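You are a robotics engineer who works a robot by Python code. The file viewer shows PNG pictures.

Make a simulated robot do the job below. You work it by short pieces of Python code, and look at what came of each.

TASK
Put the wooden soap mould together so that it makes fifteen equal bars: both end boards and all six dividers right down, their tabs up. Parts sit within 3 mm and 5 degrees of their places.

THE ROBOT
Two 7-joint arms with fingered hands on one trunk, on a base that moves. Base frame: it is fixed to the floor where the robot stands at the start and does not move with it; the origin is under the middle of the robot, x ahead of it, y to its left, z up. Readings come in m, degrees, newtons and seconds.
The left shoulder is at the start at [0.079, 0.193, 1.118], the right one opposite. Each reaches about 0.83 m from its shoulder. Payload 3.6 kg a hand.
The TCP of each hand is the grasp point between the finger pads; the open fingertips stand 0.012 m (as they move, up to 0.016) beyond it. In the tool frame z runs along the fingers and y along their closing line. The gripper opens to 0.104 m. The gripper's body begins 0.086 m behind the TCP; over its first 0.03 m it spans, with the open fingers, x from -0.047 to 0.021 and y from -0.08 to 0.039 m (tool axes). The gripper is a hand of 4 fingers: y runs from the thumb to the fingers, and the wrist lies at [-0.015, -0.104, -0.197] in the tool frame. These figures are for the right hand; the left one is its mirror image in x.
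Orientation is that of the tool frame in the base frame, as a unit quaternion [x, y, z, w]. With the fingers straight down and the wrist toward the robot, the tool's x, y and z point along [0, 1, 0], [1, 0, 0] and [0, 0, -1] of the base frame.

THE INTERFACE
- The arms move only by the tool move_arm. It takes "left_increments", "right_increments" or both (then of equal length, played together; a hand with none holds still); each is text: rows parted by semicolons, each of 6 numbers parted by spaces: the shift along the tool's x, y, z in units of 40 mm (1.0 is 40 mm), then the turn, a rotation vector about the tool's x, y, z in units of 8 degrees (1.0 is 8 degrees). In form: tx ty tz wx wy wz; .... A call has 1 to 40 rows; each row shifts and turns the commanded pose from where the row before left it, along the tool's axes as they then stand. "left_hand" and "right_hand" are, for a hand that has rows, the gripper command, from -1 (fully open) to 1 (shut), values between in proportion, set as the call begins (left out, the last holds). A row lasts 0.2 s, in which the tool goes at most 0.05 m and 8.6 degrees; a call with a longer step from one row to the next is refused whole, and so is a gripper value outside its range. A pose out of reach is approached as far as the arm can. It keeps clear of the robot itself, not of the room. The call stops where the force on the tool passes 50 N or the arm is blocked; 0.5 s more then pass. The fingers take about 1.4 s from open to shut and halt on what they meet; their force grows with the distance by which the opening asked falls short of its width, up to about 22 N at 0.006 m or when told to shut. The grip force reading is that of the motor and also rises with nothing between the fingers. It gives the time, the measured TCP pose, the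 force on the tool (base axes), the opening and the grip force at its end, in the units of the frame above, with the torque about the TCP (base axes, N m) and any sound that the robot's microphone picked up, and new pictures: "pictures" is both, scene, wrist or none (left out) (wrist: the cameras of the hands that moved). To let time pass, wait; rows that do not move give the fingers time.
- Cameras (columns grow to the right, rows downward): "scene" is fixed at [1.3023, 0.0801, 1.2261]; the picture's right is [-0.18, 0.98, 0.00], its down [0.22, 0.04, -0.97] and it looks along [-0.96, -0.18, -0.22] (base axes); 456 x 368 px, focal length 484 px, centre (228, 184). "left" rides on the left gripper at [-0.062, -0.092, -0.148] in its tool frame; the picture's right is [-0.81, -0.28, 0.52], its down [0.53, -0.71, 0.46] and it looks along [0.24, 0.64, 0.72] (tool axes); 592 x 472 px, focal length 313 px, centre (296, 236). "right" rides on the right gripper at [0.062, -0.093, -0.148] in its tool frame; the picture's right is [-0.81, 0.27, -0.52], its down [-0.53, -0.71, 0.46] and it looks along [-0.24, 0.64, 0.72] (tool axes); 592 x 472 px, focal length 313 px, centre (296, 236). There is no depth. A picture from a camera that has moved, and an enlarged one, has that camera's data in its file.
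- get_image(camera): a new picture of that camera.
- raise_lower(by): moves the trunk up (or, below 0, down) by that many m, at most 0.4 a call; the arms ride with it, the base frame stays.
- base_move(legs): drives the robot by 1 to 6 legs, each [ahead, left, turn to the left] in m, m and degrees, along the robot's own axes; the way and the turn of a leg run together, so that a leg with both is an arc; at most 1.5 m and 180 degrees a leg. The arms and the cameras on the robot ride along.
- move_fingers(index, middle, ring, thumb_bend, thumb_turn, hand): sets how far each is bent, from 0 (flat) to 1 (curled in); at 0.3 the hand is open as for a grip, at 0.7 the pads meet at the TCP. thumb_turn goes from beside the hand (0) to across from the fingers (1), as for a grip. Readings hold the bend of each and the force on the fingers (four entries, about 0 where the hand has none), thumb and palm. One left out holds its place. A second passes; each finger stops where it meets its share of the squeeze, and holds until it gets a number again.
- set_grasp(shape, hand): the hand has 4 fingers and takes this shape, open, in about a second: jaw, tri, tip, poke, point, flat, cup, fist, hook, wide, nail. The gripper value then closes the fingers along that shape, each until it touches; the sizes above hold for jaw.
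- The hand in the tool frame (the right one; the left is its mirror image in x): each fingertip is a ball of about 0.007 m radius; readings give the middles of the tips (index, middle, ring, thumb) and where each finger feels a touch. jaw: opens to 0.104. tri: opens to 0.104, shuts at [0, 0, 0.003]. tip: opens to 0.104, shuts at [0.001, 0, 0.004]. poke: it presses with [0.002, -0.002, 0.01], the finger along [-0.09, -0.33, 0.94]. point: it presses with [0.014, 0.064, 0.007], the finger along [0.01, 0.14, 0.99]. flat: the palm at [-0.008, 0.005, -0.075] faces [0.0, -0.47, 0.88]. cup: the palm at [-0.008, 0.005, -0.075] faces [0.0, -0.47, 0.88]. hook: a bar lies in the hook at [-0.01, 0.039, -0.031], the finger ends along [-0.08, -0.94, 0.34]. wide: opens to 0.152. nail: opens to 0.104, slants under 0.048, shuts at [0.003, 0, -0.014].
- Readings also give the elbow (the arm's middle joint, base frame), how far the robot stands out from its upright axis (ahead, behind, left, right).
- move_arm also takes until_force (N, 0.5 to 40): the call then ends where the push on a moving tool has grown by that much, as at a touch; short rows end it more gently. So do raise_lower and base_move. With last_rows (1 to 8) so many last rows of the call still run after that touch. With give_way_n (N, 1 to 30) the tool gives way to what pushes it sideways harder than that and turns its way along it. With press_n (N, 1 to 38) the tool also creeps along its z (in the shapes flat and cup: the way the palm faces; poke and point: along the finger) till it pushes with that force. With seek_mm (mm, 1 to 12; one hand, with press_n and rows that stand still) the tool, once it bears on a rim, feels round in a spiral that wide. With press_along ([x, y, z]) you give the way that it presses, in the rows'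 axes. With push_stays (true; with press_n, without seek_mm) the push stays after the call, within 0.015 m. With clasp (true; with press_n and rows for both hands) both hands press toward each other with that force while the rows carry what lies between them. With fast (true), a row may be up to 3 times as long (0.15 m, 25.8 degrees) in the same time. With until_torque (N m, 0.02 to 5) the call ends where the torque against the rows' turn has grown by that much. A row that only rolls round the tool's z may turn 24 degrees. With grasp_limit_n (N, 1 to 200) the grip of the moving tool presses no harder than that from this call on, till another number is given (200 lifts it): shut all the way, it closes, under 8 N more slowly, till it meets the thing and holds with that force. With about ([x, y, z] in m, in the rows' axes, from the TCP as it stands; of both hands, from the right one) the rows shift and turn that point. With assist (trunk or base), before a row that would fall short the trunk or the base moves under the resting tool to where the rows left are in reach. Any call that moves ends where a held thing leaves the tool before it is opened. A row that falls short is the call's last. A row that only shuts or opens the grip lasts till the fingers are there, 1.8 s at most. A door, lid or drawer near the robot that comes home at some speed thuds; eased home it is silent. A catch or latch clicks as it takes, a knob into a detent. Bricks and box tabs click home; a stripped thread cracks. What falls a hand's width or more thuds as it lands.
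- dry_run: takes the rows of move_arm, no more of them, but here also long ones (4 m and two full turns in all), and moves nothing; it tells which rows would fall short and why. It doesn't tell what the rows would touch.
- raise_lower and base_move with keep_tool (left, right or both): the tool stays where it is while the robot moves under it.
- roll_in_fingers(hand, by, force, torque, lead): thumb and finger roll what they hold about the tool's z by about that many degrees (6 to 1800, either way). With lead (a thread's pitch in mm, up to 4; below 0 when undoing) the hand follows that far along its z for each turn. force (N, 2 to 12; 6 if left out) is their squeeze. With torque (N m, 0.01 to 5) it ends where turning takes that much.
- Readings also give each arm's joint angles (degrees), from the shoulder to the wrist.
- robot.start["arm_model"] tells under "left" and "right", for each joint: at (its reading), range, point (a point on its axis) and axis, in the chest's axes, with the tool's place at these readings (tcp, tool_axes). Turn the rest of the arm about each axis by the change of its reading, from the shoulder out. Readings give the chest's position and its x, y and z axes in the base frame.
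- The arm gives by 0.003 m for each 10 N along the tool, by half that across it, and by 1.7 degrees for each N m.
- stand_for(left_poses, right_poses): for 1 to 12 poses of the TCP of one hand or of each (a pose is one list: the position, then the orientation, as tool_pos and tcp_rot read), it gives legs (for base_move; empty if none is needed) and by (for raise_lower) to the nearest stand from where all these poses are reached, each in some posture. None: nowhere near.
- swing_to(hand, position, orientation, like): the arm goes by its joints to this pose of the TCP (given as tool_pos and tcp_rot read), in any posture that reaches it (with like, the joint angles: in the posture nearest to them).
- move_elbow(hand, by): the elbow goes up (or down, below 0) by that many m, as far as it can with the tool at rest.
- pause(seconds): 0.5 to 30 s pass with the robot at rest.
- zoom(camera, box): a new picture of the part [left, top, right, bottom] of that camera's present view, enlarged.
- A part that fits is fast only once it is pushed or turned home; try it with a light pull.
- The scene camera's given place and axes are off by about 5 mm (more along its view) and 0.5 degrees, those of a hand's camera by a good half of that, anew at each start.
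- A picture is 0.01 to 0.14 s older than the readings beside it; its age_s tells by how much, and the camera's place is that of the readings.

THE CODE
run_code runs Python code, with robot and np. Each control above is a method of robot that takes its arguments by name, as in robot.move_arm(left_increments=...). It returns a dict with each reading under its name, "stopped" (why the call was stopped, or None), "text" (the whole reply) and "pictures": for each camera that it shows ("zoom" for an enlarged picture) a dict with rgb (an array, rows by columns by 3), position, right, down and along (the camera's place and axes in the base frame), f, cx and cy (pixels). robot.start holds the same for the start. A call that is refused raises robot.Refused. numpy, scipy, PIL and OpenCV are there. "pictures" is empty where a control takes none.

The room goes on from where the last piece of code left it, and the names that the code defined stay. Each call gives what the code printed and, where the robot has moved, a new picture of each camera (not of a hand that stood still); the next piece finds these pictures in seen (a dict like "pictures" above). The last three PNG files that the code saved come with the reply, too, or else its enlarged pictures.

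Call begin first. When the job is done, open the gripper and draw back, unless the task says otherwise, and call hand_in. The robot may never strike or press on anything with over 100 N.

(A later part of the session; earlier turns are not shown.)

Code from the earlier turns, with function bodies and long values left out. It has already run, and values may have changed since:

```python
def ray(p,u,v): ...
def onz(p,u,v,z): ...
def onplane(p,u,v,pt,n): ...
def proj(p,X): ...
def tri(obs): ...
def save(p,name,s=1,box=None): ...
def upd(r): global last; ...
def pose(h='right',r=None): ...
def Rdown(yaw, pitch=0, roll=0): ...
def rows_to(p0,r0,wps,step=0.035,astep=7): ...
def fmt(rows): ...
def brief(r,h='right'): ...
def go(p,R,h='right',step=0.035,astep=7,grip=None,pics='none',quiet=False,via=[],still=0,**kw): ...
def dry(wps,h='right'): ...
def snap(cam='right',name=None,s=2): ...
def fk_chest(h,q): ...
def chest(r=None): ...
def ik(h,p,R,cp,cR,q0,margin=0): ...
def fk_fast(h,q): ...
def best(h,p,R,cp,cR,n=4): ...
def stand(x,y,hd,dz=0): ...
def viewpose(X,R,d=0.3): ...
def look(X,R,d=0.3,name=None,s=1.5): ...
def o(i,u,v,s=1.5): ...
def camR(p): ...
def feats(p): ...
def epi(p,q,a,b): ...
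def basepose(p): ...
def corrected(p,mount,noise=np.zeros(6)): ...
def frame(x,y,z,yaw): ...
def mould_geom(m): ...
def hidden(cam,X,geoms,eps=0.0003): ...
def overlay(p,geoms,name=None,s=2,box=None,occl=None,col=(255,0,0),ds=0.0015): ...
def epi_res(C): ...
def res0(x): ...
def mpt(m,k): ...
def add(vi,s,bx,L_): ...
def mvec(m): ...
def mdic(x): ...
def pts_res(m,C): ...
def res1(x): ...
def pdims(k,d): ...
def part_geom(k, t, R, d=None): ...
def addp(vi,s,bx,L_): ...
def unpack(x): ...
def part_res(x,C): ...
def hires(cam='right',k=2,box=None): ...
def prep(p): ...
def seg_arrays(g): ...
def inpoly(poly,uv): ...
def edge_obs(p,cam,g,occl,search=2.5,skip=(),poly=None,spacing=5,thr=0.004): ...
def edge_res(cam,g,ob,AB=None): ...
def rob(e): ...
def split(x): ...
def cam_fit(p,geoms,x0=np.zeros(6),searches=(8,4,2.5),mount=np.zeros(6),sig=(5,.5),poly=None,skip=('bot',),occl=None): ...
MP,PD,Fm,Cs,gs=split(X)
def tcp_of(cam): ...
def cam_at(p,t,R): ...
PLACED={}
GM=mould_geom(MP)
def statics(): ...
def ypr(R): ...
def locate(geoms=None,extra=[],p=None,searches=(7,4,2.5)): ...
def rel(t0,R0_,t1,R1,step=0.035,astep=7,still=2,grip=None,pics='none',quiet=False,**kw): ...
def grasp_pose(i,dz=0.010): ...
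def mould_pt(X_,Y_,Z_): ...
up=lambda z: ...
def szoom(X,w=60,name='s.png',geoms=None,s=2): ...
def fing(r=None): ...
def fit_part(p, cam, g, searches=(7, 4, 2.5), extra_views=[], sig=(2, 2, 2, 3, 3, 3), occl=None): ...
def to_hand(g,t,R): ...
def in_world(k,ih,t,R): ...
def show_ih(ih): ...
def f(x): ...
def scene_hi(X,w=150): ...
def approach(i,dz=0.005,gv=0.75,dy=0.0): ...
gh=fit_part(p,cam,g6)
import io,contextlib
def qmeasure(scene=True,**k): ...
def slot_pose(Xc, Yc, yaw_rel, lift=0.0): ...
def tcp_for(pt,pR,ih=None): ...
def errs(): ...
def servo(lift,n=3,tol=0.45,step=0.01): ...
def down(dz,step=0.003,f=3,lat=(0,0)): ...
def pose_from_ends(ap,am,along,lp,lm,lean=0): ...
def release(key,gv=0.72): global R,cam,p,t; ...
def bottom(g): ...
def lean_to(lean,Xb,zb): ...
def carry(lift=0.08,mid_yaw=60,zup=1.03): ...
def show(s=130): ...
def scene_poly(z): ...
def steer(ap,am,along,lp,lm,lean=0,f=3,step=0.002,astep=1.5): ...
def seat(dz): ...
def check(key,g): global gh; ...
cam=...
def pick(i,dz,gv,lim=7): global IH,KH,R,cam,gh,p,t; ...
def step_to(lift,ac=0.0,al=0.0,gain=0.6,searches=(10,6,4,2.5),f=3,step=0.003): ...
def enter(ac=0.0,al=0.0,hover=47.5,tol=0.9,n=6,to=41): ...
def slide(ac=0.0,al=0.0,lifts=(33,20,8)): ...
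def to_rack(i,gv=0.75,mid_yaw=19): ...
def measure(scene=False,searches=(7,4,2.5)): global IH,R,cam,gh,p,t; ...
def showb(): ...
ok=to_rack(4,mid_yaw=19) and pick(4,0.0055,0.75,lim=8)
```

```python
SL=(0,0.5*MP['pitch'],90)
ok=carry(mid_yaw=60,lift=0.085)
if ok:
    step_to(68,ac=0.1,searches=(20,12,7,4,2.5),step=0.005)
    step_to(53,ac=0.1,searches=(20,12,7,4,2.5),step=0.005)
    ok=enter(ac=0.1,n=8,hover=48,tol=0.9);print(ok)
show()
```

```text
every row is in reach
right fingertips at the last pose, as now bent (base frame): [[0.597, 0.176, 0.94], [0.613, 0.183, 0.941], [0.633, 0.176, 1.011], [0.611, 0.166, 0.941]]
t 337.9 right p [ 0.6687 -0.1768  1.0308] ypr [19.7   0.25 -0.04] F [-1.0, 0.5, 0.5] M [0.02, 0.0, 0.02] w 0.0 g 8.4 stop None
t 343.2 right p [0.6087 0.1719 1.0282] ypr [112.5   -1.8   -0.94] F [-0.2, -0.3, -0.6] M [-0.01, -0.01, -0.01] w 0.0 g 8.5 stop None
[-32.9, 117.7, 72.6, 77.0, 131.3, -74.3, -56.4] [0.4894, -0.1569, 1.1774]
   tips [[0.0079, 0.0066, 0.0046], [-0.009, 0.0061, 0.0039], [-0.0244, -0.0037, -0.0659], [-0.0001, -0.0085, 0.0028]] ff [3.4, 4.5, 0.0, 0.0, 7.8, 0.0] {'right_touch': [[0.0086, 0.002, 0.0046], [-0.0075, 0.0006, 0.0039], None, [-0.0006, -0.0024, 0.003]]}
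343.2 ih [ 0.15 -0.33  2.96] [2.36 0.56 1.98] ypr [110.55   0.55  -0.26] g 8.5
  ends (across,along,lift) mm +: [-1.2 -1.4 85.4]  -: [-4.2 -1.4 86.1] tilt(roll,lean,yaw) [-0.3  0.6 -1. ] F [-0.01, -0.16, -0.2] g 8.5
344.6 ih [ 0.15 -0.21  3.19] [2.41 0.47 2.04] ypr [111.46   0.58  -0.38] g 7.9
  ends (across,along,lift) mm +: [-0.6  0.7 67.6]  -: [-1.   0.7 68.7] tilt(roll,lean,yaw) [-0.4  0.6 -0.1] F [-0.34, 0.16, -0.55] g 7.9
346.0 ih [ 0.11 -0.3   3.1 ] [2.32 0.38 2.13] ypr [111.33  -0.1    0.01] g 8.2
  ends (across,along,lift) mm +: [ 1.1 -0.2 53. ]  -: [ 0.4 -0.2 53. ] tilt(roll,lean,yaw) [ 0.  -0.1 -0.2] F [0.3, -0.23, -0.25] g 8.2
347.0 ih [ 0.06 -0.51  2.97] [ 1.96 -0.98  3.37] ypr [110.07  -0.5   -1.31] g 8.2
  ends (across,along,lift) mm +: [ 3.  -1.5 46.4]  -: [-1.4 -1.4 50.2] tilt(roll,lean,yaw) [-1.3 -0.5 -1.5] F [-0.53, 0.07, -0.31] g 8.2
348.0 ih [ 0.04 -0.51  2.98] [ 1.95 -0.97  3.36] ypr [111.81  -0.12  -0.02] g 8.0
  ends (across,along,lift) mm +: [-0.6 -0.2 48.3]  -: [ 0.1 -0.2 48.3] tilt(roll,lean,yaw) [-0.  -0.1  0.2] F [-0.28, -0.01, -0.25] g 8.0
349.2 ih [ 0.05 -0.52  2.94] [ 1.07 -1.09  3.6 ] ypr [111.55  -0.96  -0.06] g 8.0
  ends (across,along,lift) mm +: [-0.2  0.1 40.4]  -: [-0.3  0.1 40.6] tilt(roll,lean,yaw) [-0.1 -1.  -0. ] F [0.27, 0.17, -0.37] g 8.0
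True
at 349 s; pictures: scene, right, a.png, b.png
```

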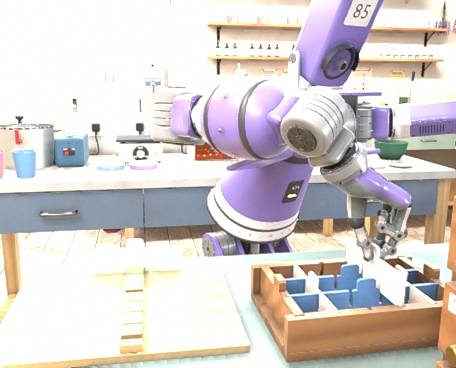

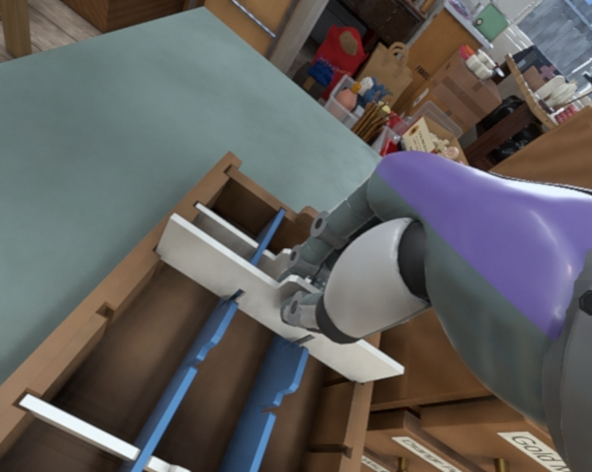

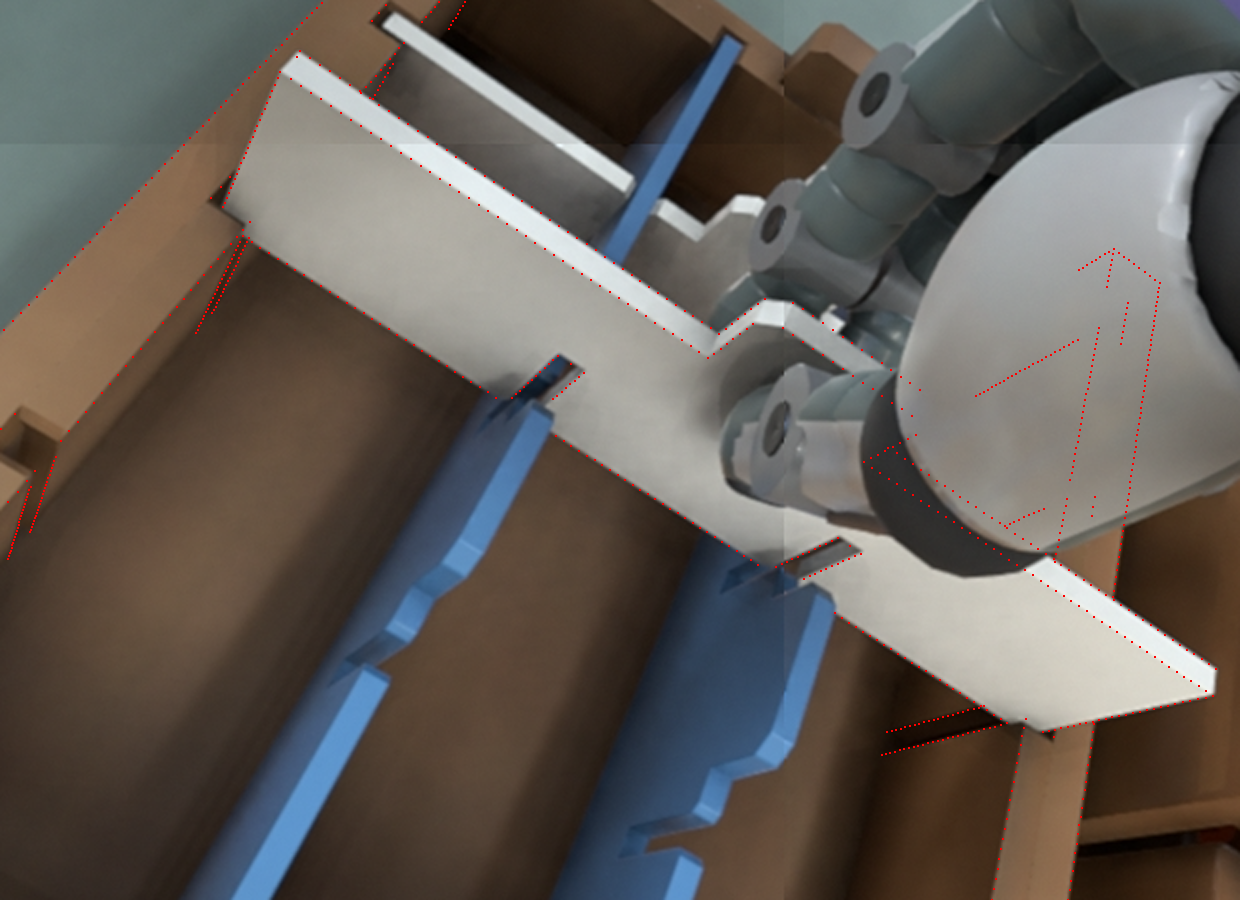

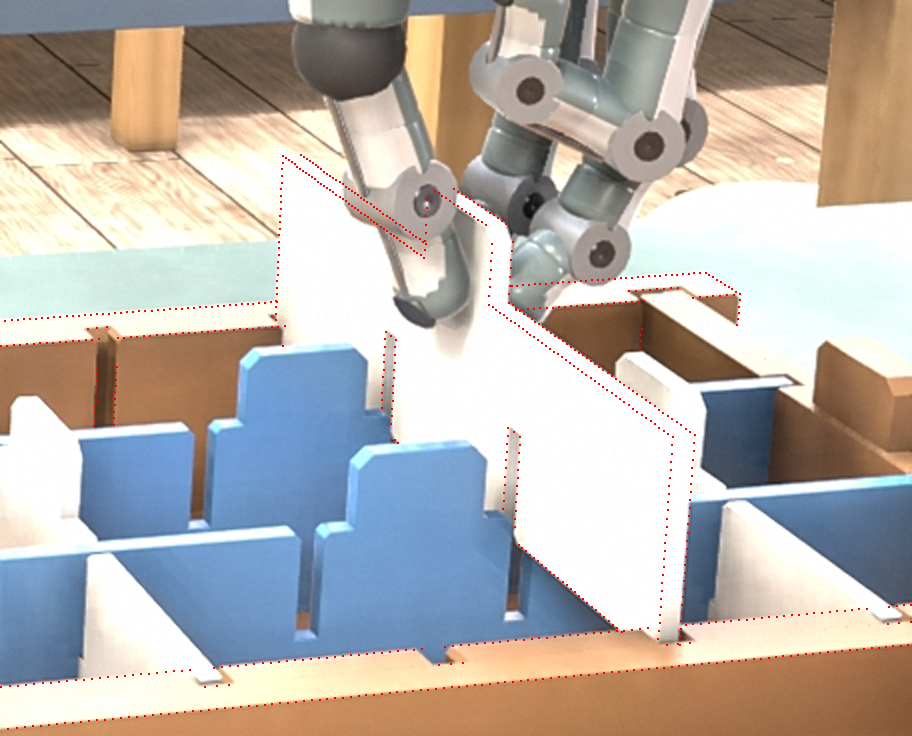

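```python
ok=slide(ac=0.0,al=0.1,lifts=(33,25,18,8));print(ok)
show()
```

```text
350.4 ih [ 0.07 -0.72  2.57] [ 1.5  -0.2   3.31] ypr [111.82   0.     0.88] g 8.4
  ends (across,along,lift) mm +: [-0.3  0.7 34.9]  -: [ 0.4  0.7 32.3] tilt(roll,lean,yaw) [0.9 0.  0.2] F [0.27, -0.04, -0.26] g 8.4
351.6 ih [ 0.06 -0.79  2.49] [ 1.67 -0.39  3.35] ypr [111.75   0.25   0.14] g 7.9
  ends (across,along,lift) mm +: [-0.2  0.7 25.4]  -: [ 0.3  0.7 25. ] tilt(roll,lean,yaw) [0.1 0.3 0.2] F [0.85, -0.09, -0.37] g 7.9
352.8 ih [ 0.15 -0.8   2.5 ] [ 1.77 -0.31  3.1 ] ypr [111.53   0.71   0.7 ] g 7.6
  ends (across,along,lift) mm +: [ 0.1  0.7 19.1]  -: [-0.   0.7 17.1] tilt(roll,lean,yaw) [ 0.7  0.7 -0.1] F [0.43, -0.35, -0.03] g 7.6
354.2 ih [ 0.3  -0.7   2.54] [1.71 0.73 3.08] ypr [111.48  -0.02   0.87] g 8.3
  ends (across,along,lift) mm +: [0.6 0.7 9. ]  -: [0.3 0.7 6.5] tilt(roll,lean,yaw) [ 0.9 -0.  -0.1] F [0.38, -0.41, -0.08] g 8.3
stopped in row 6 (right hand): the force on the tool changed by as much as was a
356.0 ih [ 0.4  -0.7   2.37] [ 1.59 -0.11  3.01] ypr [111.54  -0.2   -0.  ] g 7.5
  ends (across,along,lift) mm +: [0.2 0.7 0.7]  -: [0.1 0.7 0.8] tilt(roll,lean,yaw) [-0.  -0.2 -0. ] F None g 7.5
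True
at 356 s; pictures: scene, right, a.png, b.png
```

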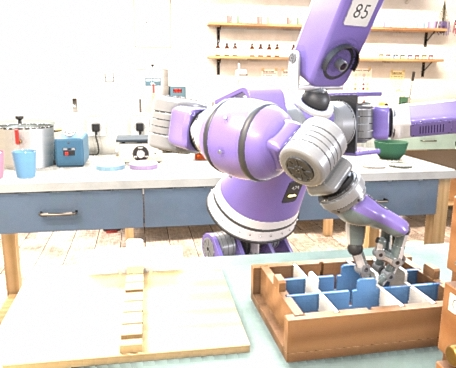

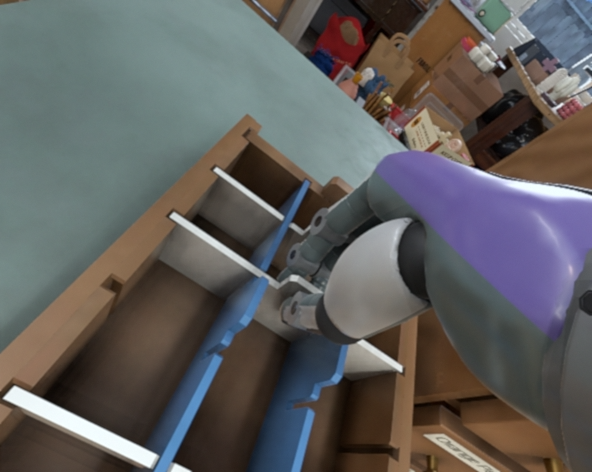

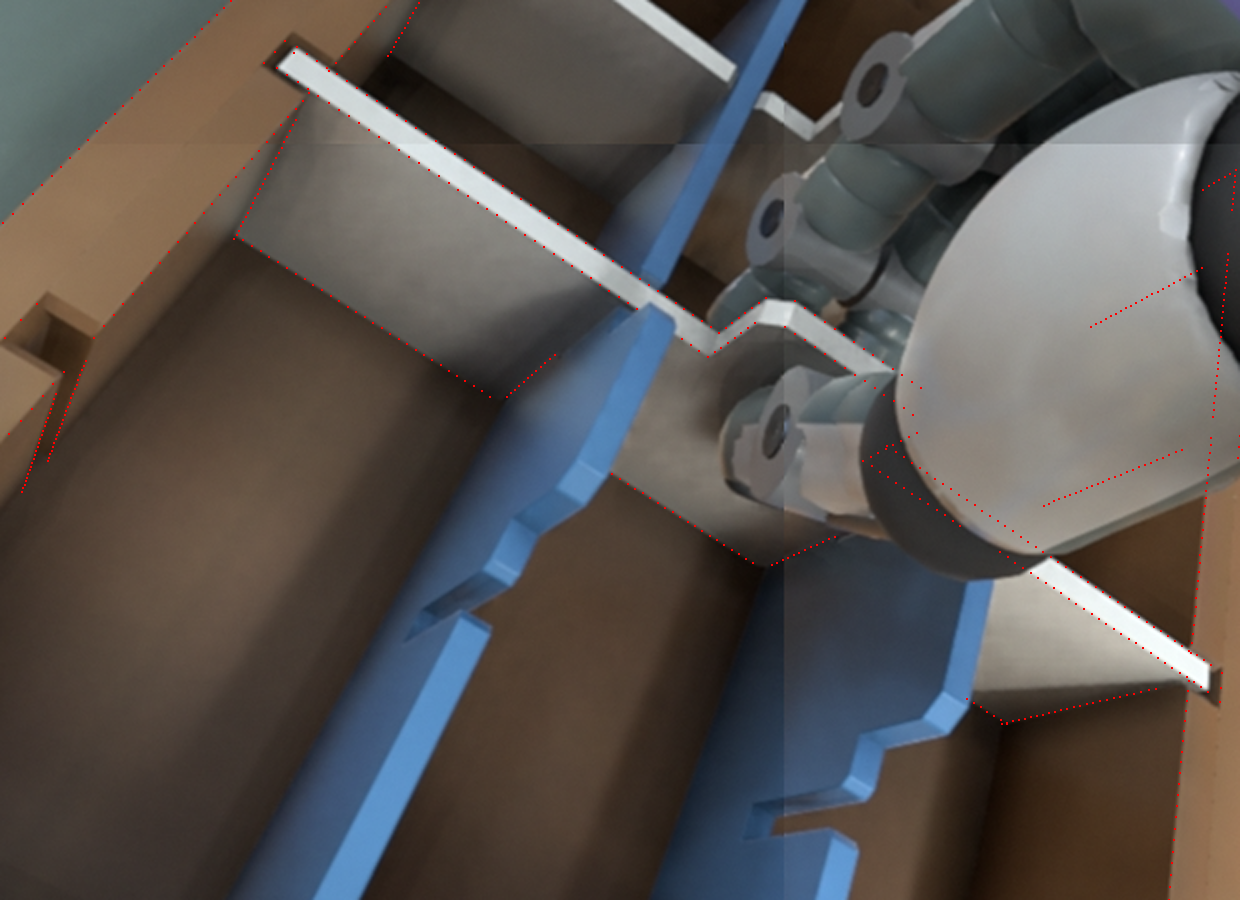

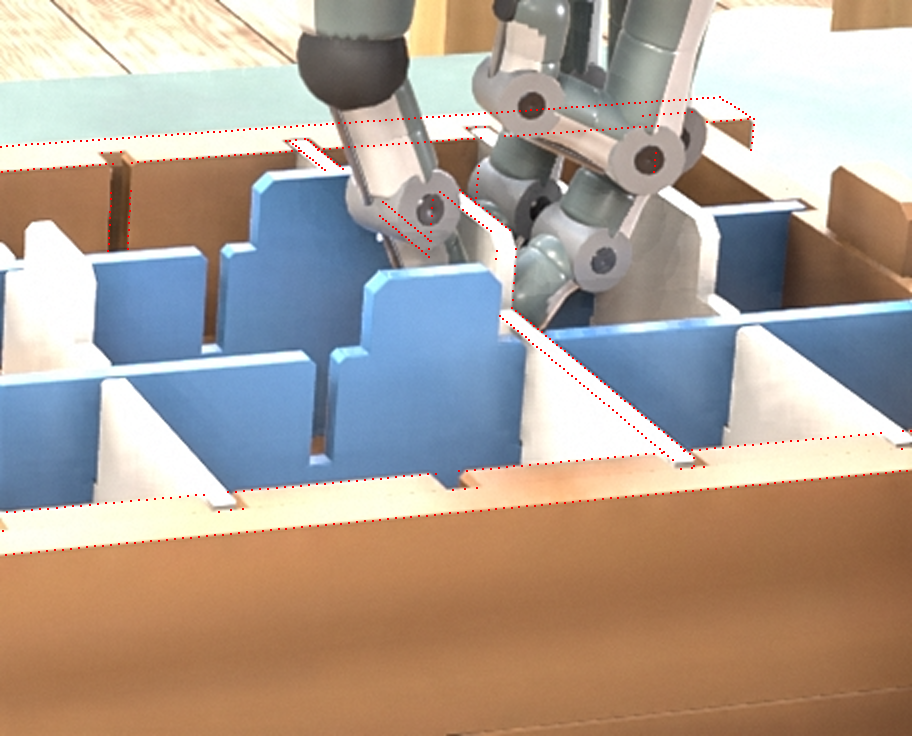

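```python
release('w+',gv=0.75)
overlay(cam,statics(),'b.png',1)
ok=to_rack(0,mid_yaw=55) and pick(0,0.0055,0.75,lim=8);print(ok)
overlay(cam,[gh],'a.png',1.5,(100,300,900,900))
```

```text
t 357.7 right p [0.6064 0.1726 0.9426] ypr [114.49  -1.84  -0.16] F [0.0, 0.3, -0.1] M [0.0, 0.01, -0.01] w 0.0127 g 0.0 stop None
   tips [[0.0088, 0.0134, 0.0048], [-0.0079, 0.0133, 0.0042], [-0.0249, -0.0068, -0.0554], [-0.0002, -0.0142, 0.0033]] ff [0.0, 0.0, 0.0, 0.0, 0.1, 0.0] {}
t 359.3 right p [0.6054 0.1725 0.9721] ypr [114.6   -1.82  -0.28] F [0.3, 0.0, 0.0] M [-0.01, -0.03, -0.04] w 0.0127 g 0.1 stop None
   mean F None
located [0.6062 0.1721 1.003 ] [114.55  -1.79   0.05] shift [ 1.17  0.23 -0.01  0.04 -0.2   0.12]
  part fit [-0.09 -0.01  0.12 -0.03  0.1   0.06] n 411 med 0.09 sd [0.08 0.09 0.15 0.15 0.07 0.08]
  ends (across,along,lift) mm +: [-0.1  0.6  0.8]  -: [-0.   0.6  0.9] tilt(roll,lean,yaw) [-0.  -0.1  0. ] F [-0.17, -0.2, 0.13] g 0.0
every row is in reach
right fingertips at the last pose, as now bent (base frame): [[0.547, -0.211, 0.943], [0.553, -0.227, 0.943], [0.54, -0.249, 1.003], [0.525, -0.228, 0.944]]
t 364.8 right p [ 0.538  -0.2215  1.0171] ypr [19.79 -0.04 -0.25] F [0.1, 0.8, -0.1] M [-0.02, 0.04, -0.03] w 0.0127 g 0.1 stop None
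[-19.9, 48.2, 100.1, 125.0, 80.1, -100.3, 11.0]
located [ 0.5358 -0.2239  0.9752] [19.4   0.08 -0.1 ] shift [-0.72  0.43 -0.29  0.04  0.05 -0.07]
located [ 0.5365 -0.2237  0.971 ] [19.39  0.09 -0.09] shift [-0.49  0.87  0.17  0.06  0.11  0.01]
err mm [ -0.066    0.4846 -27.9034] [[0.0088, 0.0134, 0.0048], [-0.0079, 0.0133, 0.0042], [-0.0249, -0.0068, -0.0554], [-0.0002, -0.0142, 0.0033]]
t 369.2 right p [ 0.5359 -0.2248  0.9415] ypr [19.95  0.    0.  ] F [0.0, -0.9, -0.5] M [0.01, -0.05, 0.06] w 0.0127 g 0.1 stop None
   mean F [-0.07, 0.14, -0.05]
[0.0, 0.0, 0.0, 0.1, 0.1, 0.0]
located [ 0.5365 -0.2244  0.9427] [19.87  0.04 -0.07] shift [ 0.31  0.62  0.52 -0.05  0.1  -0.03]
err mm [-0.6868  0.2595  0.3793]
t 371.2 right p [ 0.536  -0.2248  0.9414] ypr [19.95  0.    0.  ] F [0.0, 0.5, 0.0] M [-0.01, -0.03, 0.03] w 0.0 g 8.4 stop None
   tips [[0.0094, 0.0085, 0.0046], [-0.0081, 0.0079, 0.0038], [-0.0252, -0.006, -0.0651], [-0.0003, -0.0073, 0.0033]] ff [3.5, 4.2, 0.0, 0.0, 7.8, 0.0] {'right_touch': [[0.0081, 0.003, 0.0043], [-0.0076, 0.0031, 0.0036], None, [0.0004, -0.0014, 0.0028]]}
371.2 ih [0.48 1.15 4.63] [1.92 0.28 0.35] ypr [19.52  1.89  0.32] g 8.4
t 372.8 right p [ 0.5355 -0.2266  0.9612] ypr [19.95  0.    0.  ] F [-1.2, -0.4, -0.3] M [0.0, 0.01, -0.02] w 0.0 g 8.0 stop None
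   mean F [0.31, 0.47, -0.54]
372.8 ih [0.51 0.87 4.17] [1.75 1.2  0.12] ypr [19.77  1.73  1.22] g 8.0
374.3 ih [0.5  0.89 4.2 ] [1.78 1.2  0.12] ypr [19.78  1.76  1.23] g 7.8
   tips [[0.0094, 0.0085, 0.0046], [-0.0081, 0.0079, 0.0038], [-0.0249, -0.0035, -0.0663], [-0.0003, -0.0073, 0.0033]] ff [3.7, 4.1, 0.1, 0.1, 7.6, 0.1] {'right_touch': [[0.0096, 0.0034, 0.0046], [-0.0085, 0.003, 0.0047], None, [0.0006, -0.0012, 0.0031]]}
True
at 374 s; pictures: scene, right, b.png, a.png
```

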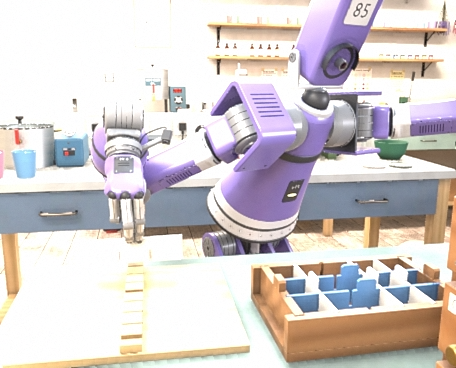

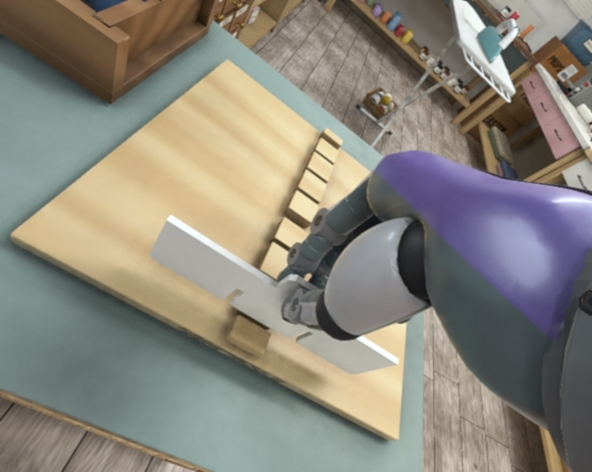

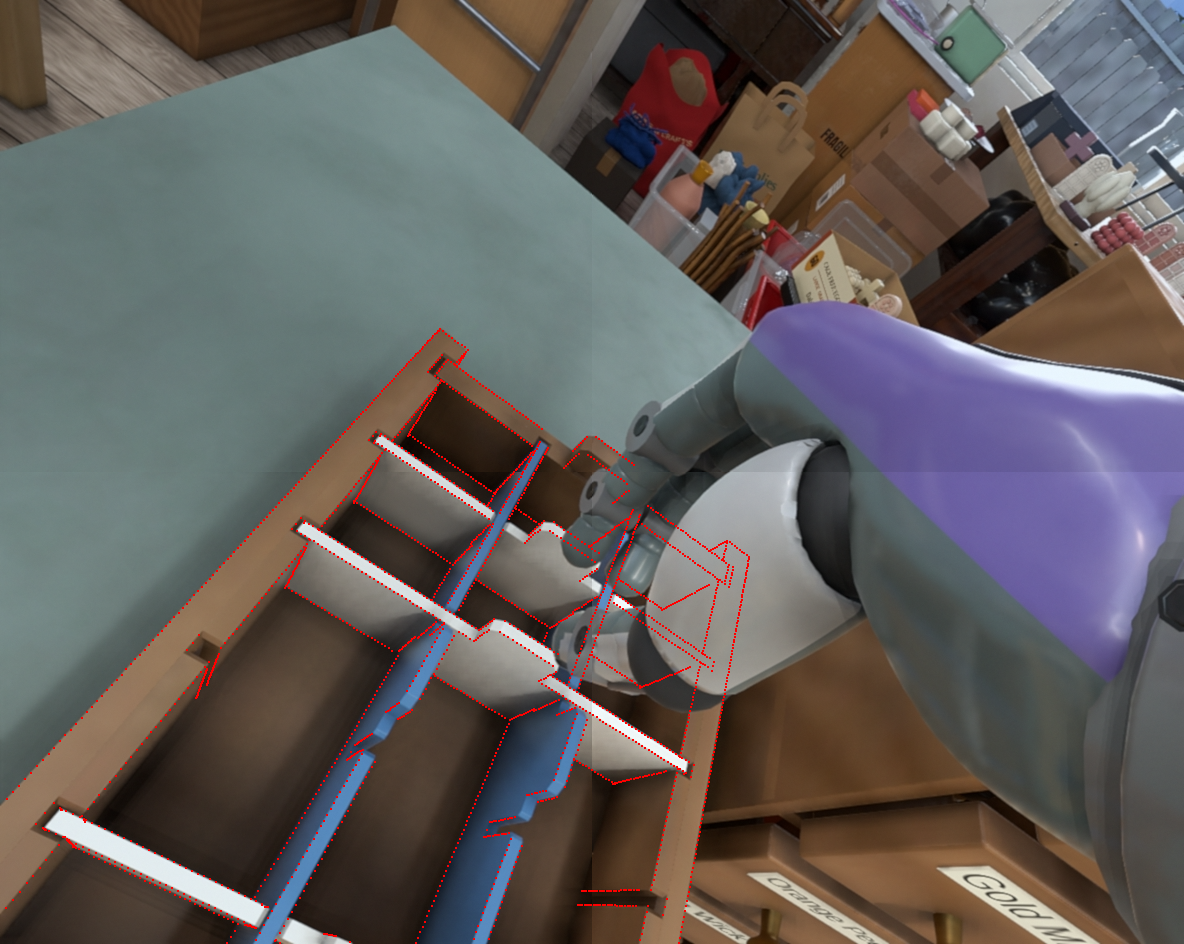

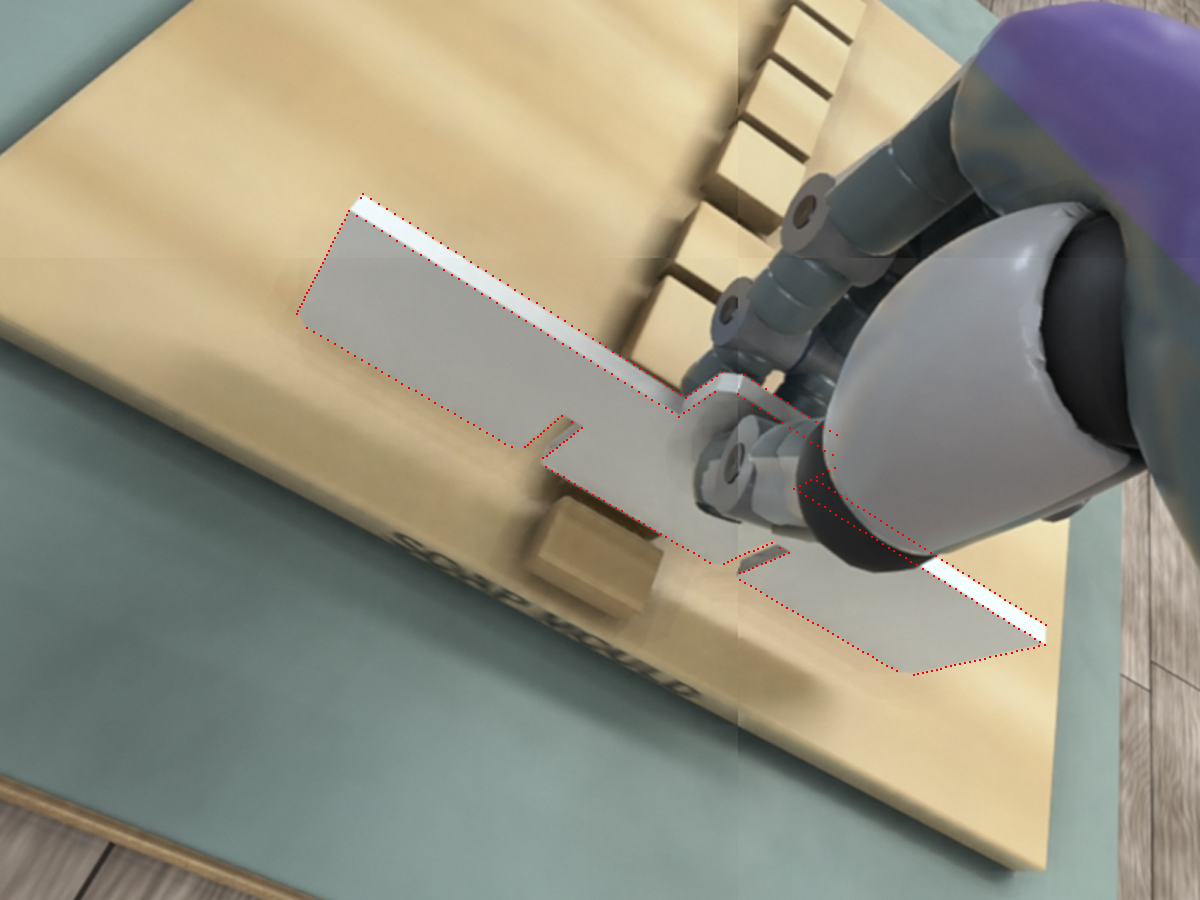

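```python
SL=(0,-0.5*MP['pitch'],90)
ok=carry(mid_yaw=60,lift=0.085)
if ok:
    step_to(68,ac=0.0,searches=(20,12,7,4,2.5),step=0.005)
    step_to(53,ac=0.0,searches=(20,12,7,4,2.5),step=0.005)
    ok=enter(ac=0.0,n=8,hover=48,tol=0.9);print(ok)
show()
```

```text
every row is in reach
right fingertips at the last pose, as now bent (base frame): [[0.616, 0.134, 0.941], [0.632, 0.14, 0.942], [0.651, 0.133, 1.012], [0.63, 0.123, 0.942]]
t 376.1 right p [ 0.5382 -0.2249  1.0297] ypr [19.95  0.    0.  ] F [-0.1, 0.2, -0.1] M [0.01, -0.01, 0.01] w 0.0 g 8.2 stop None
t 382.2 right p [0.6229 0.1272 1.0306] ypr [111.58  -1.72  -1.38] F [-0.3, 0.6, -1.7] M [0.0, 0.01, 0.01] w 0.0 g 8.4 stop None
[-34.7, 112.0, 78.7, 77.2, 127.9, -79.6, -57.6] [0.4864, -0.1814, 1.1639]
   tips [[0.0086, 0.0067, 0.0036], [-0.009, 0.0068, 0.0046], [-0.0249, -0.0035, -0.0663], [-0.0013, -0.0068, 0.0031]] ff [3.8, 4.0, 0.1, 0.0, 7.8, 0.0] {'right_touch': [[0.0084, 0.002, 0.004], [-0.0091, 0.0018, 0.004], None, [-0.0014, -0.002, 0.003]]}
382.2 ih [-0.25  0.43  4.11] [2.39 1.22 0.35] ypr [111.24   0.61  -0.03] g 8.4
  ends (across,along,lift) mm +: [-1.1  0.7 86. ]  -: [-2.1  0.7 86.1] tilt(roll,lean,yaw) [-0.   0.6 -0.3] F [0.34, -0.17, -0.42] g 8.4
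383.8 ih [-0.33  0.41  4.27] [ 3.24 -1.09  0.86] ypr [110.98   0.59  -2.42] g 7.6
  ends (across,along,lift) mm +: [ 1.  -2.8 64.6]  -: [-0.7 -2.6 71.6] tilt(roll,lean,yaw) [-2.4  0.6 -0.6] F [-0.09, -0.08, -0.05] g 7.6
385.2 ih [-0.3   0.47  4.4 ] [ 3.27 -1.24  0.93] ypr [111.4    0.21  -0.36] g 8.0
  ends (across,along,lift) mm +: [-0.3 -0.  53.1]  -: [-0.8 -0.  54.2] tilt(roll,lean,yaw) [-0.4  0.2 -0.2] F [0.04, 0.16, -0.29] g 8.0
386.2 ih [-0.31  0.48  4.4 ] [ 3.29 -1.24  0.94] ypr [111.39   0.12   0.07] g 8.2
  ends (across,along,lift) mm +: [-0.4 -0.4 48.4]  -: [-0.9 -0.4 48.2] tilt(roll,lean,yaw) [ 0.1  0.1 -0.2] F [-0.3, 0.08, -0.15] g 8.2
387.0 ih [-0.28  0.35  4.31] [ 2.75  0.37 -0.44] ypr [112.81  -0.44   1.64] g 7.4
  ends (across,along,lift) mm +: [-2.   0.8 50.8]  -: [ 1.6  0.9 46. ] tilt(roll,lean,yaw) [ 1.6 -0.4  1.2] F [0.0, 0.2, -0.36] g 7.4
388.0 ih [-0.39  0.28  4.06] [ 2.38  1.33 -0.58] ypr [112.15  -0.42   1.11] g 8.0
  ends (across,along,lift) mm +: [ 0.3  0.5 49.1]  -: [ 1.9  0.6 45.8] tilt(roll,lean,yaw) [ 1.1 -0.4  0.6] F [-0.46, -0.09, -0.61] g 8.0
388.8 ih [-0.39  0.3   4.09] [ 2.38  1.34 -0.6 ] ypr [111.7   -0.27   0.3 ] g 8.5
  ends (across,along,lift) mm +: [ 1.1  0.5 48.7]  -: [ 1.5  0.5 47.9] tilt(roll,lean,yaw) [ 0.3 -0.3  0.1] F [-0.11, -0.06, 0.23] g 8.5
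389.6 ih [-0.39  0.32  4.11] [ 2.39  1.34 -0.6 ] ypr [111.7   -0.26   0.31] g 7.9
  ends (across,along,lift) mm +: [ 0.1  0.8 48.7]  -: [ 0.4  0.8 47.8] tilt(roll,lean,yaw) [ 0.3 -0.3  0.1] F [-0.07, -0.11, -0.19] g 7.9
390.8 ih [-0.39  0.28  4.  ] [ 1.66  1.35 -0.43] ypr [111.53  -0.87  -0.15] g 7.9
  ends (across,along,lift) mm +: [-0.2 -0.4 40. ]  -: [-0.3 -0.4 40.5] tilt(roll,lean,yaw) [-0.2 -0.9 -0. ] F [-0.22, 0.16, -0.05] g 7.9
True
at 391 s; pictures: scene, right, a.png, b.png
```

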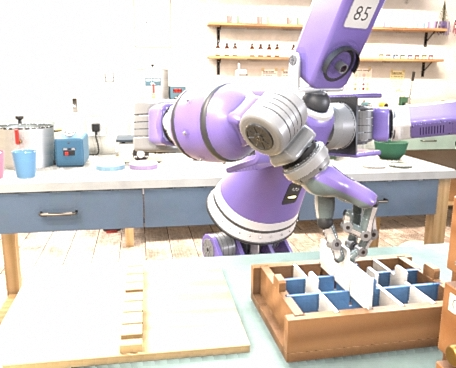

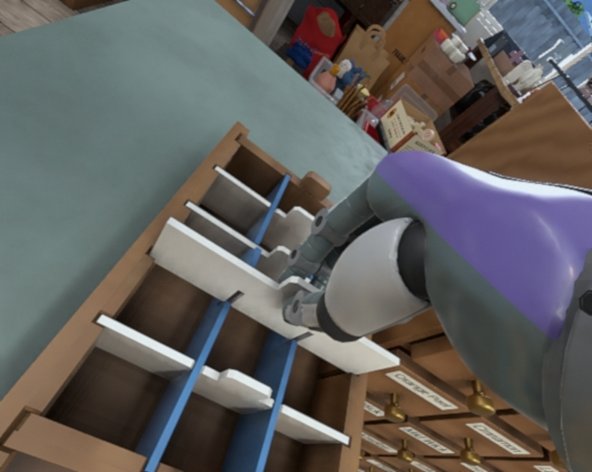

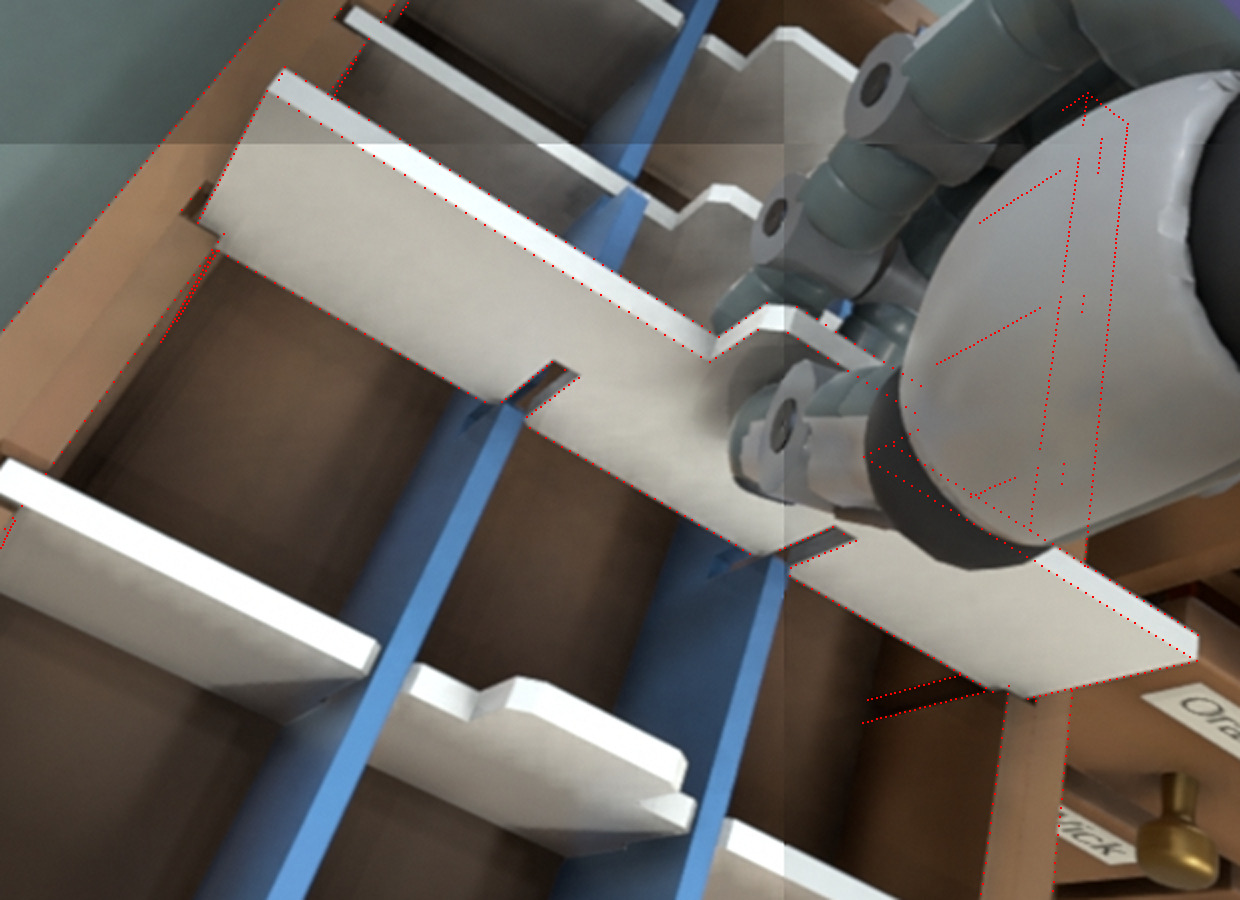

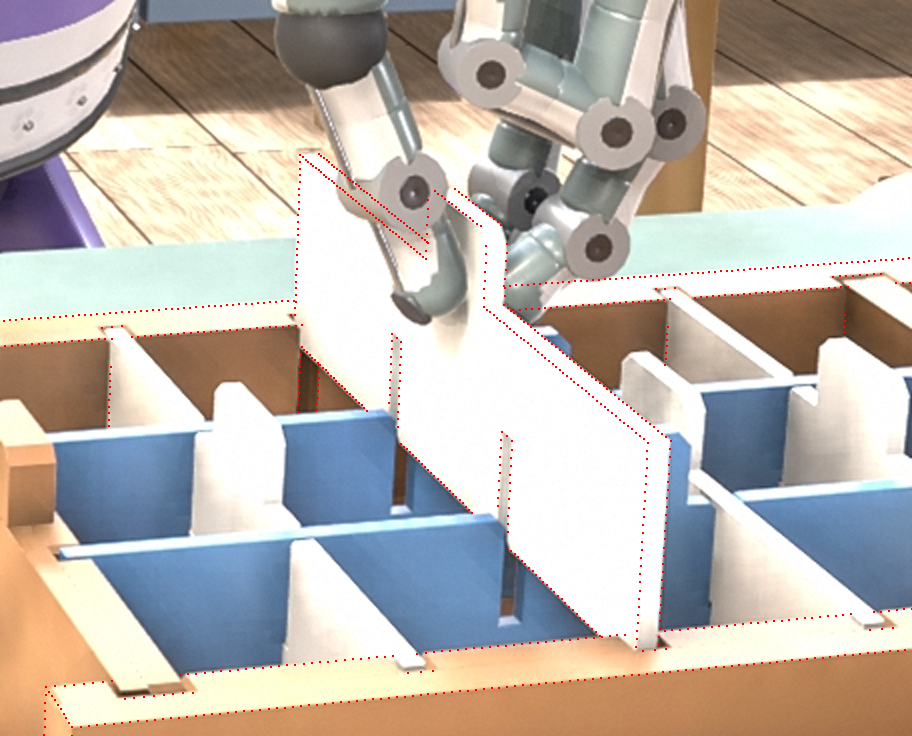

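```python
ok=slide(ac=0.0,al=0.2,lifts=(33,25,18,8));print(ok);fing()
show()
```

```text
392.2 ih [-0.44  0.26  3.95] [ 2.21  1.31 -0.47] ypr [111.55   0.15  -0.1 ] g 8.2
  ends (across,along,lift) mm +: [ 0.   0.2 33.2]  -: [-0.   0.2 33.5] tilt(roll,lean,yaw) [-0.1  0.1 -0. ] F [0.15, -0.28, -0.35] g 8.2
393.4 ih [-0.35  0.43  4.14] [ 2.6   1.26 -0.22] ypr [111.34   0.53  -0.11] g 8.2
  ends (across,along,lift) mm +: [ 0.4 -0.7 24.3]  -: [-0.3 -0.7 24.6] tilt(roll,lean,yaw) [-0.1  0.5 -0.2] F [-0.28, -0.39, -0.23] g 8.2
394.6 ih [-0.43  0.39  4.09] [ 2.62  1.28 -0.29] ypr [111.4    0.48  -0.17] g 7.8
  ends (across,along,lift) mm +: [ 0.3 -0.5 18.3]  -: [-0.2 -0.5 18.8] tilt(roll,lean,yaw) [-0.2  0.5 -0.2] F [-0.14, -0.4, -0.28] g 7.8
396.2 ih [-0.5   0.39  4.07] [ 2.51  0.01 -0.46] ypr [111.53  -0.17  -0.99] g 7.5
  ends (across,along,lift) mm +: [-0.1  0.   6.2]  -: [-0.3  0.1  9.1] tilt(roll,lean,yaw) [-1.  -0.2 -0.1] F [-0.13, 0.13, -0.23] g 7.5
stopped in row 6 (right hand): the force on the tool changed by as much as was a
398.0 ih [-0.46  0.28  3.78] [ 2.56  0.98 -0.34] ypr [111.4   -0.16  -0.06] g 8.2
  ends (across,along,lift) mm +: [0.2 0.5 0.7]  -: [-0.3  0.5  0.9] tilt(roll,lean,yaw) [-0.1 -0.2 -0.2] F None g 8.2
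True
   tips [[0.0085, 0.0071, 0.0046], [-0.009, 0.0068, 0.0046], [-0.0249, -0.0035, -0.0663], [-0.0019, -0.0073, 0.0026]] ff [3.4, 4.4, 0.0, 0.1, 7.9, 0.1] {'right_touch': [[0.0078, 0.0024, 0.0046], [-0.0091, 0.0016, 0.0042], None, [-0.0009, -0.0018, 0.0034]]}
at 398 s; pictures: scene, right, a.png, b.png
```

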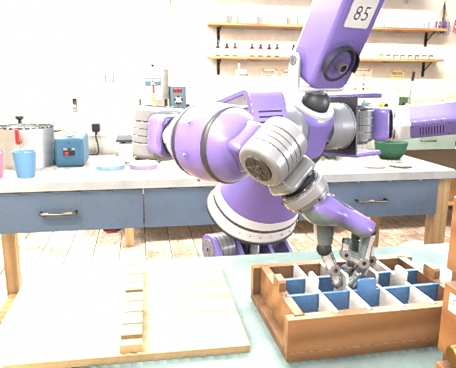

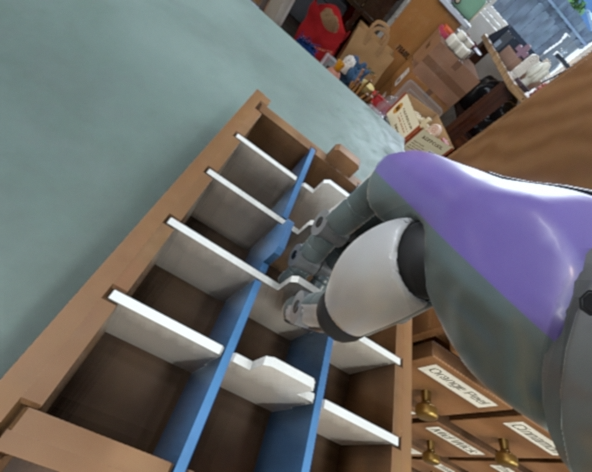

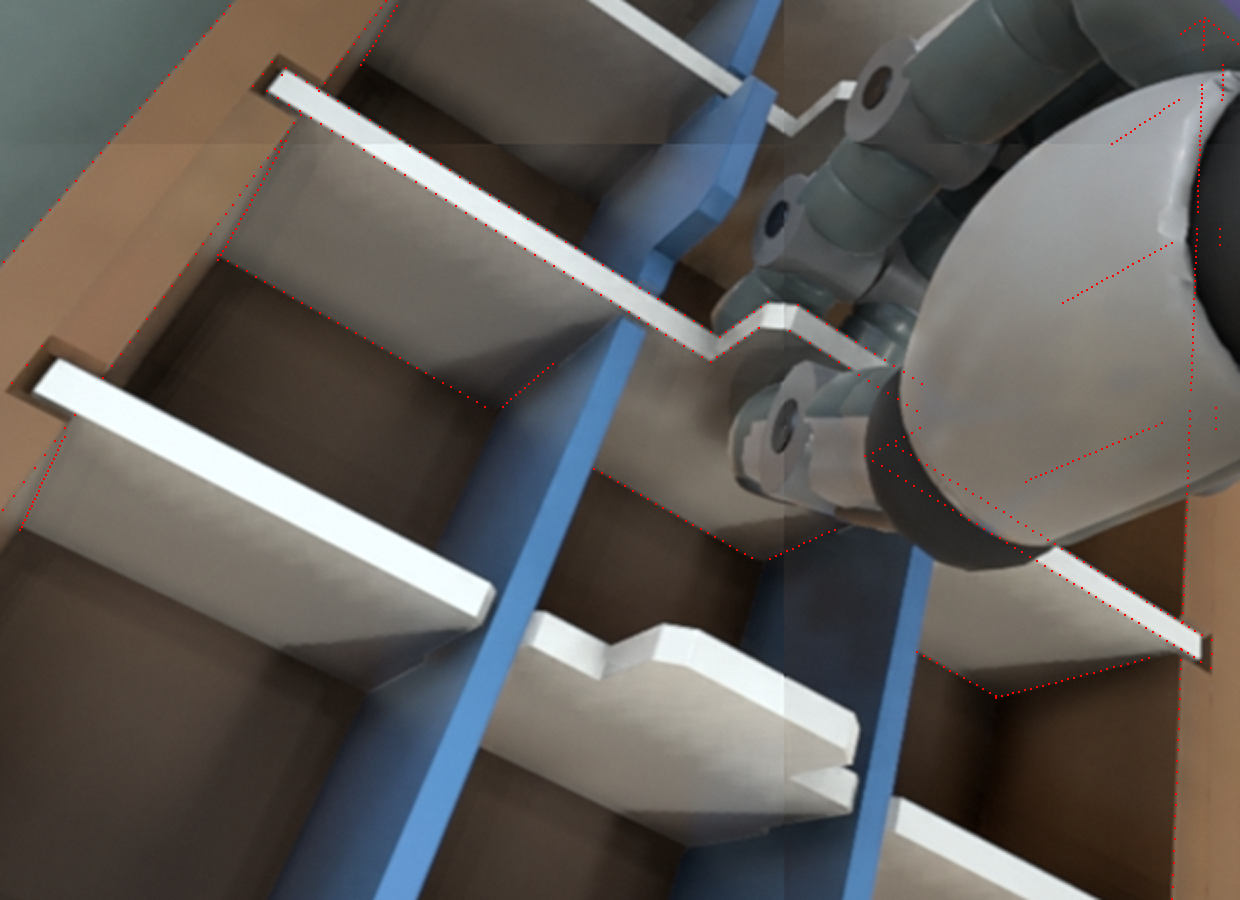

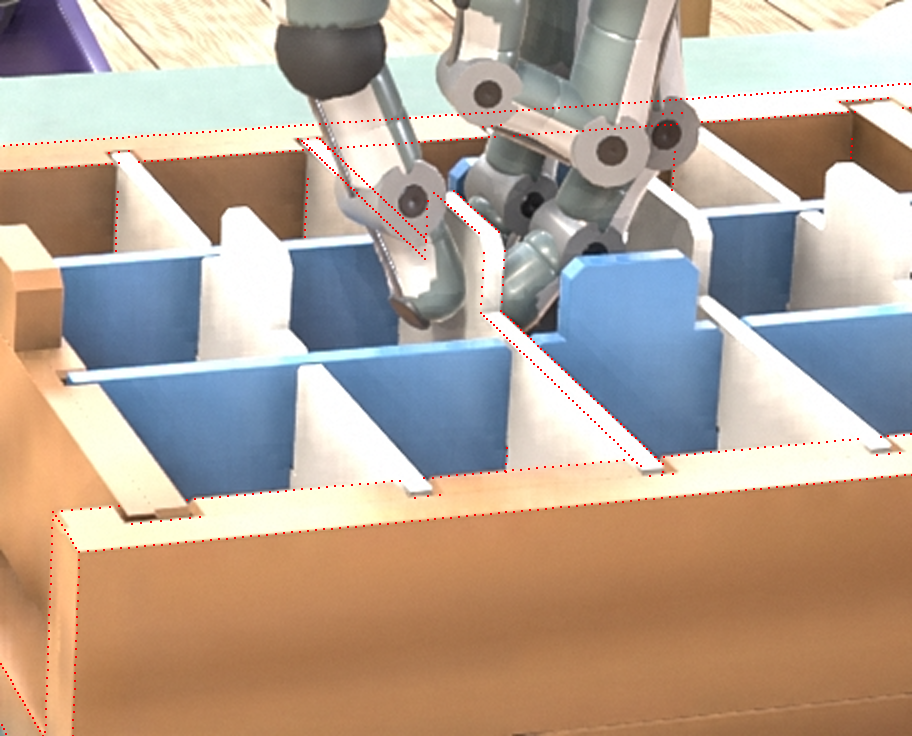

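```python
release('w-',gv=0.75)
t0,R0_=pose()
go([0.585,0.015,1.085],Rdown(35,18),via=[(t0+up(.05),R0_)],still=3)
pf,camf,t,R=locate()
zs=scene_hi(GM['t']+up(-.01),210)
slots={'e+':(0,MP['e'],90),'g+':(0,1.5*MP['pitch'],90),'w+':(0,.5*MP['pitch'],90),'w-':(0,-.5*MP['pitch'],90),'g-':(0,-1.5*MP['pitch'],90),'e-':(0,-MP['e'],-90),'b+':(PD['sy'],0,0),'b-':(-PD['sy'],0,0)}
for k,s in slots.items():
    SL=s;KH=k[0]
    with contextlib.redirect_stdout(io.StringIO()): gh=fit_part(pf,camf,PLACED[k],searches=(5,3,2.5),extra_views=[(zs,zs,scene_poly(zs))])
    print(k,end='');errs()
save(pf,'a.png',1.5,(0,0,800,800));save(zs,'b.png',2.5)
r=upd(robot.set_grasp(shape='jaw',hand='right'))
go([0.50,-0.08,1.16],Rdown(30),grip=-1,still=3,grasp_limit_n=200)
```

```text
t 399.7 right p [0.6238 0.1282 0.9449] ypr [111.12  -2.58  -1.18] F [0.0, 0.1, 0.8] M [0.02, 0.01, -0.03] w 0.0111 g 0.0 stop None
   tips [[0.0092, 0.0138, 0.0041], [-0.0092, 0.0144, 0.0038], [-0.0253, -0.0074, -0.0546], [-0.0008, -0.0135, 0.0029]] ff [0.0, 0.1, 0.0, 0.0, 0.1, 0.1] {}
t 401.3 right p [0.6224 0.1286 0.9742] ypr [111.12  -2.58  -1.18] F [-0.1, -0.7, -0.1] M [0.02, 0.01, -0.02] w 0.0111 g 0.1 stop None
   mean F None
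located [0.6232 0.1289 1.0046] [111.09  -2.72  -1.07] shift [ 0.57  0.12  0.18  0.11 -0.02  0.12]
  part fit [-0.18  0.06  0.05  0.03 -0.11  0.07] n 424 med 0.09 sd [0.08 0.08 0.16 0.14 0.06 0.07]
  ends (across,along,lift) mm +: [0.  0.6 0.8]  -: [-0.3  0.6  0.9] tilt(roll,lean,yaw) [-0.  -0.3 -0.1] F [0.23, -0.13, -0.01] g 0.1
t 406.1 right p [0.5848 0.0148 1.0852] ypr [35.08 17.6   0.19] F [-0.2, 0.2, -0.9] M [0.0, -0.01, 0.01] w 0.0111 g 0.1 stop None
located [0.5848 0.0141 1.0847] [35.07 17.81  0.2 ] shift [ 0.27 -0.12 -0.41 -0.15 -0.1  -0.01]
e+  ends (across,along,lift) mm +: [0.3 0.5 0.3]  -: [-0.2  0.5  0.7] tilt(roll,lean,yaw) [-0.1 -0.2 -0.2] F [0.27, -0.61, 0.26] g 0.1
g+  ends (across,along,lift) mm +: [-0.3  0.4  1.2]  -: [0.  0.4 1. ] tilt(roll,lean,yaw) [ 0.1 -0.1  0.1] F [0.27, -0.61, 0.26] g 0.1
w+  ends (across,along,lift) mm +: [-0.2  0.7  0.6]  -: [-0.   0.7  1.2] tilt(roll,lean,yaw) [-0.2  0.   0.1] F [0.27, -0.61, 0.26] g 0.1
w-  ends (across,along,lift) mm +: [-0.2  0.7  0.9]  -: [-0.5  0.7  1.1] tilt(roll,lean,yaw) [-0.1  0.1 -0.1] F [0.27, -0.61, 0.26] g 0.1
g-  ends (across,along,lift) mm +: [-0.4  0.5  1.1]  -: [-0.3  0.5  1.2] tilt(roll,lean,yaw) [-0.   0.3  0. ] F [0.27, -0.61, 0.26] g 0.1
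e-  ends (across,along,lift) mm +: [ 0.1 -0.5  0.4]  -: [ 0.1 -0.5  0.5] tilt(roll,lean,yaw) [-0.  -0.2  0. ] F [0.27, -0.61, 0.26] g 0.1
b+  ends (across,along,lift) mm +: [-0.1 -0.3  0.5]  -: [-0.  -0.3  0.5] tilt(roll,lean,yaw) [0.  0.1 0. ] F [0.27, -0.61, 0.26] g 0.1
b-  ends (across,along,lift) mm +: [-0.1 -0.2  0.3]  -: [ 0.2 -0.2  0.5] tilt(roll,lean,yaw) [-0.   0.   0.1] F [0.27, -0.61, 0.26] g 0.1
t 409.4 right p [ 0.4987 -0.08    1.1603] ypr [29.84  0.36 -0.07] F [0.5, 0.2, -1.1] M [0.0, -0.02, 0.02] w 0.0973 g 0.2 stop None
at 409 s; pictures: scene, right, a.png, b.png
```

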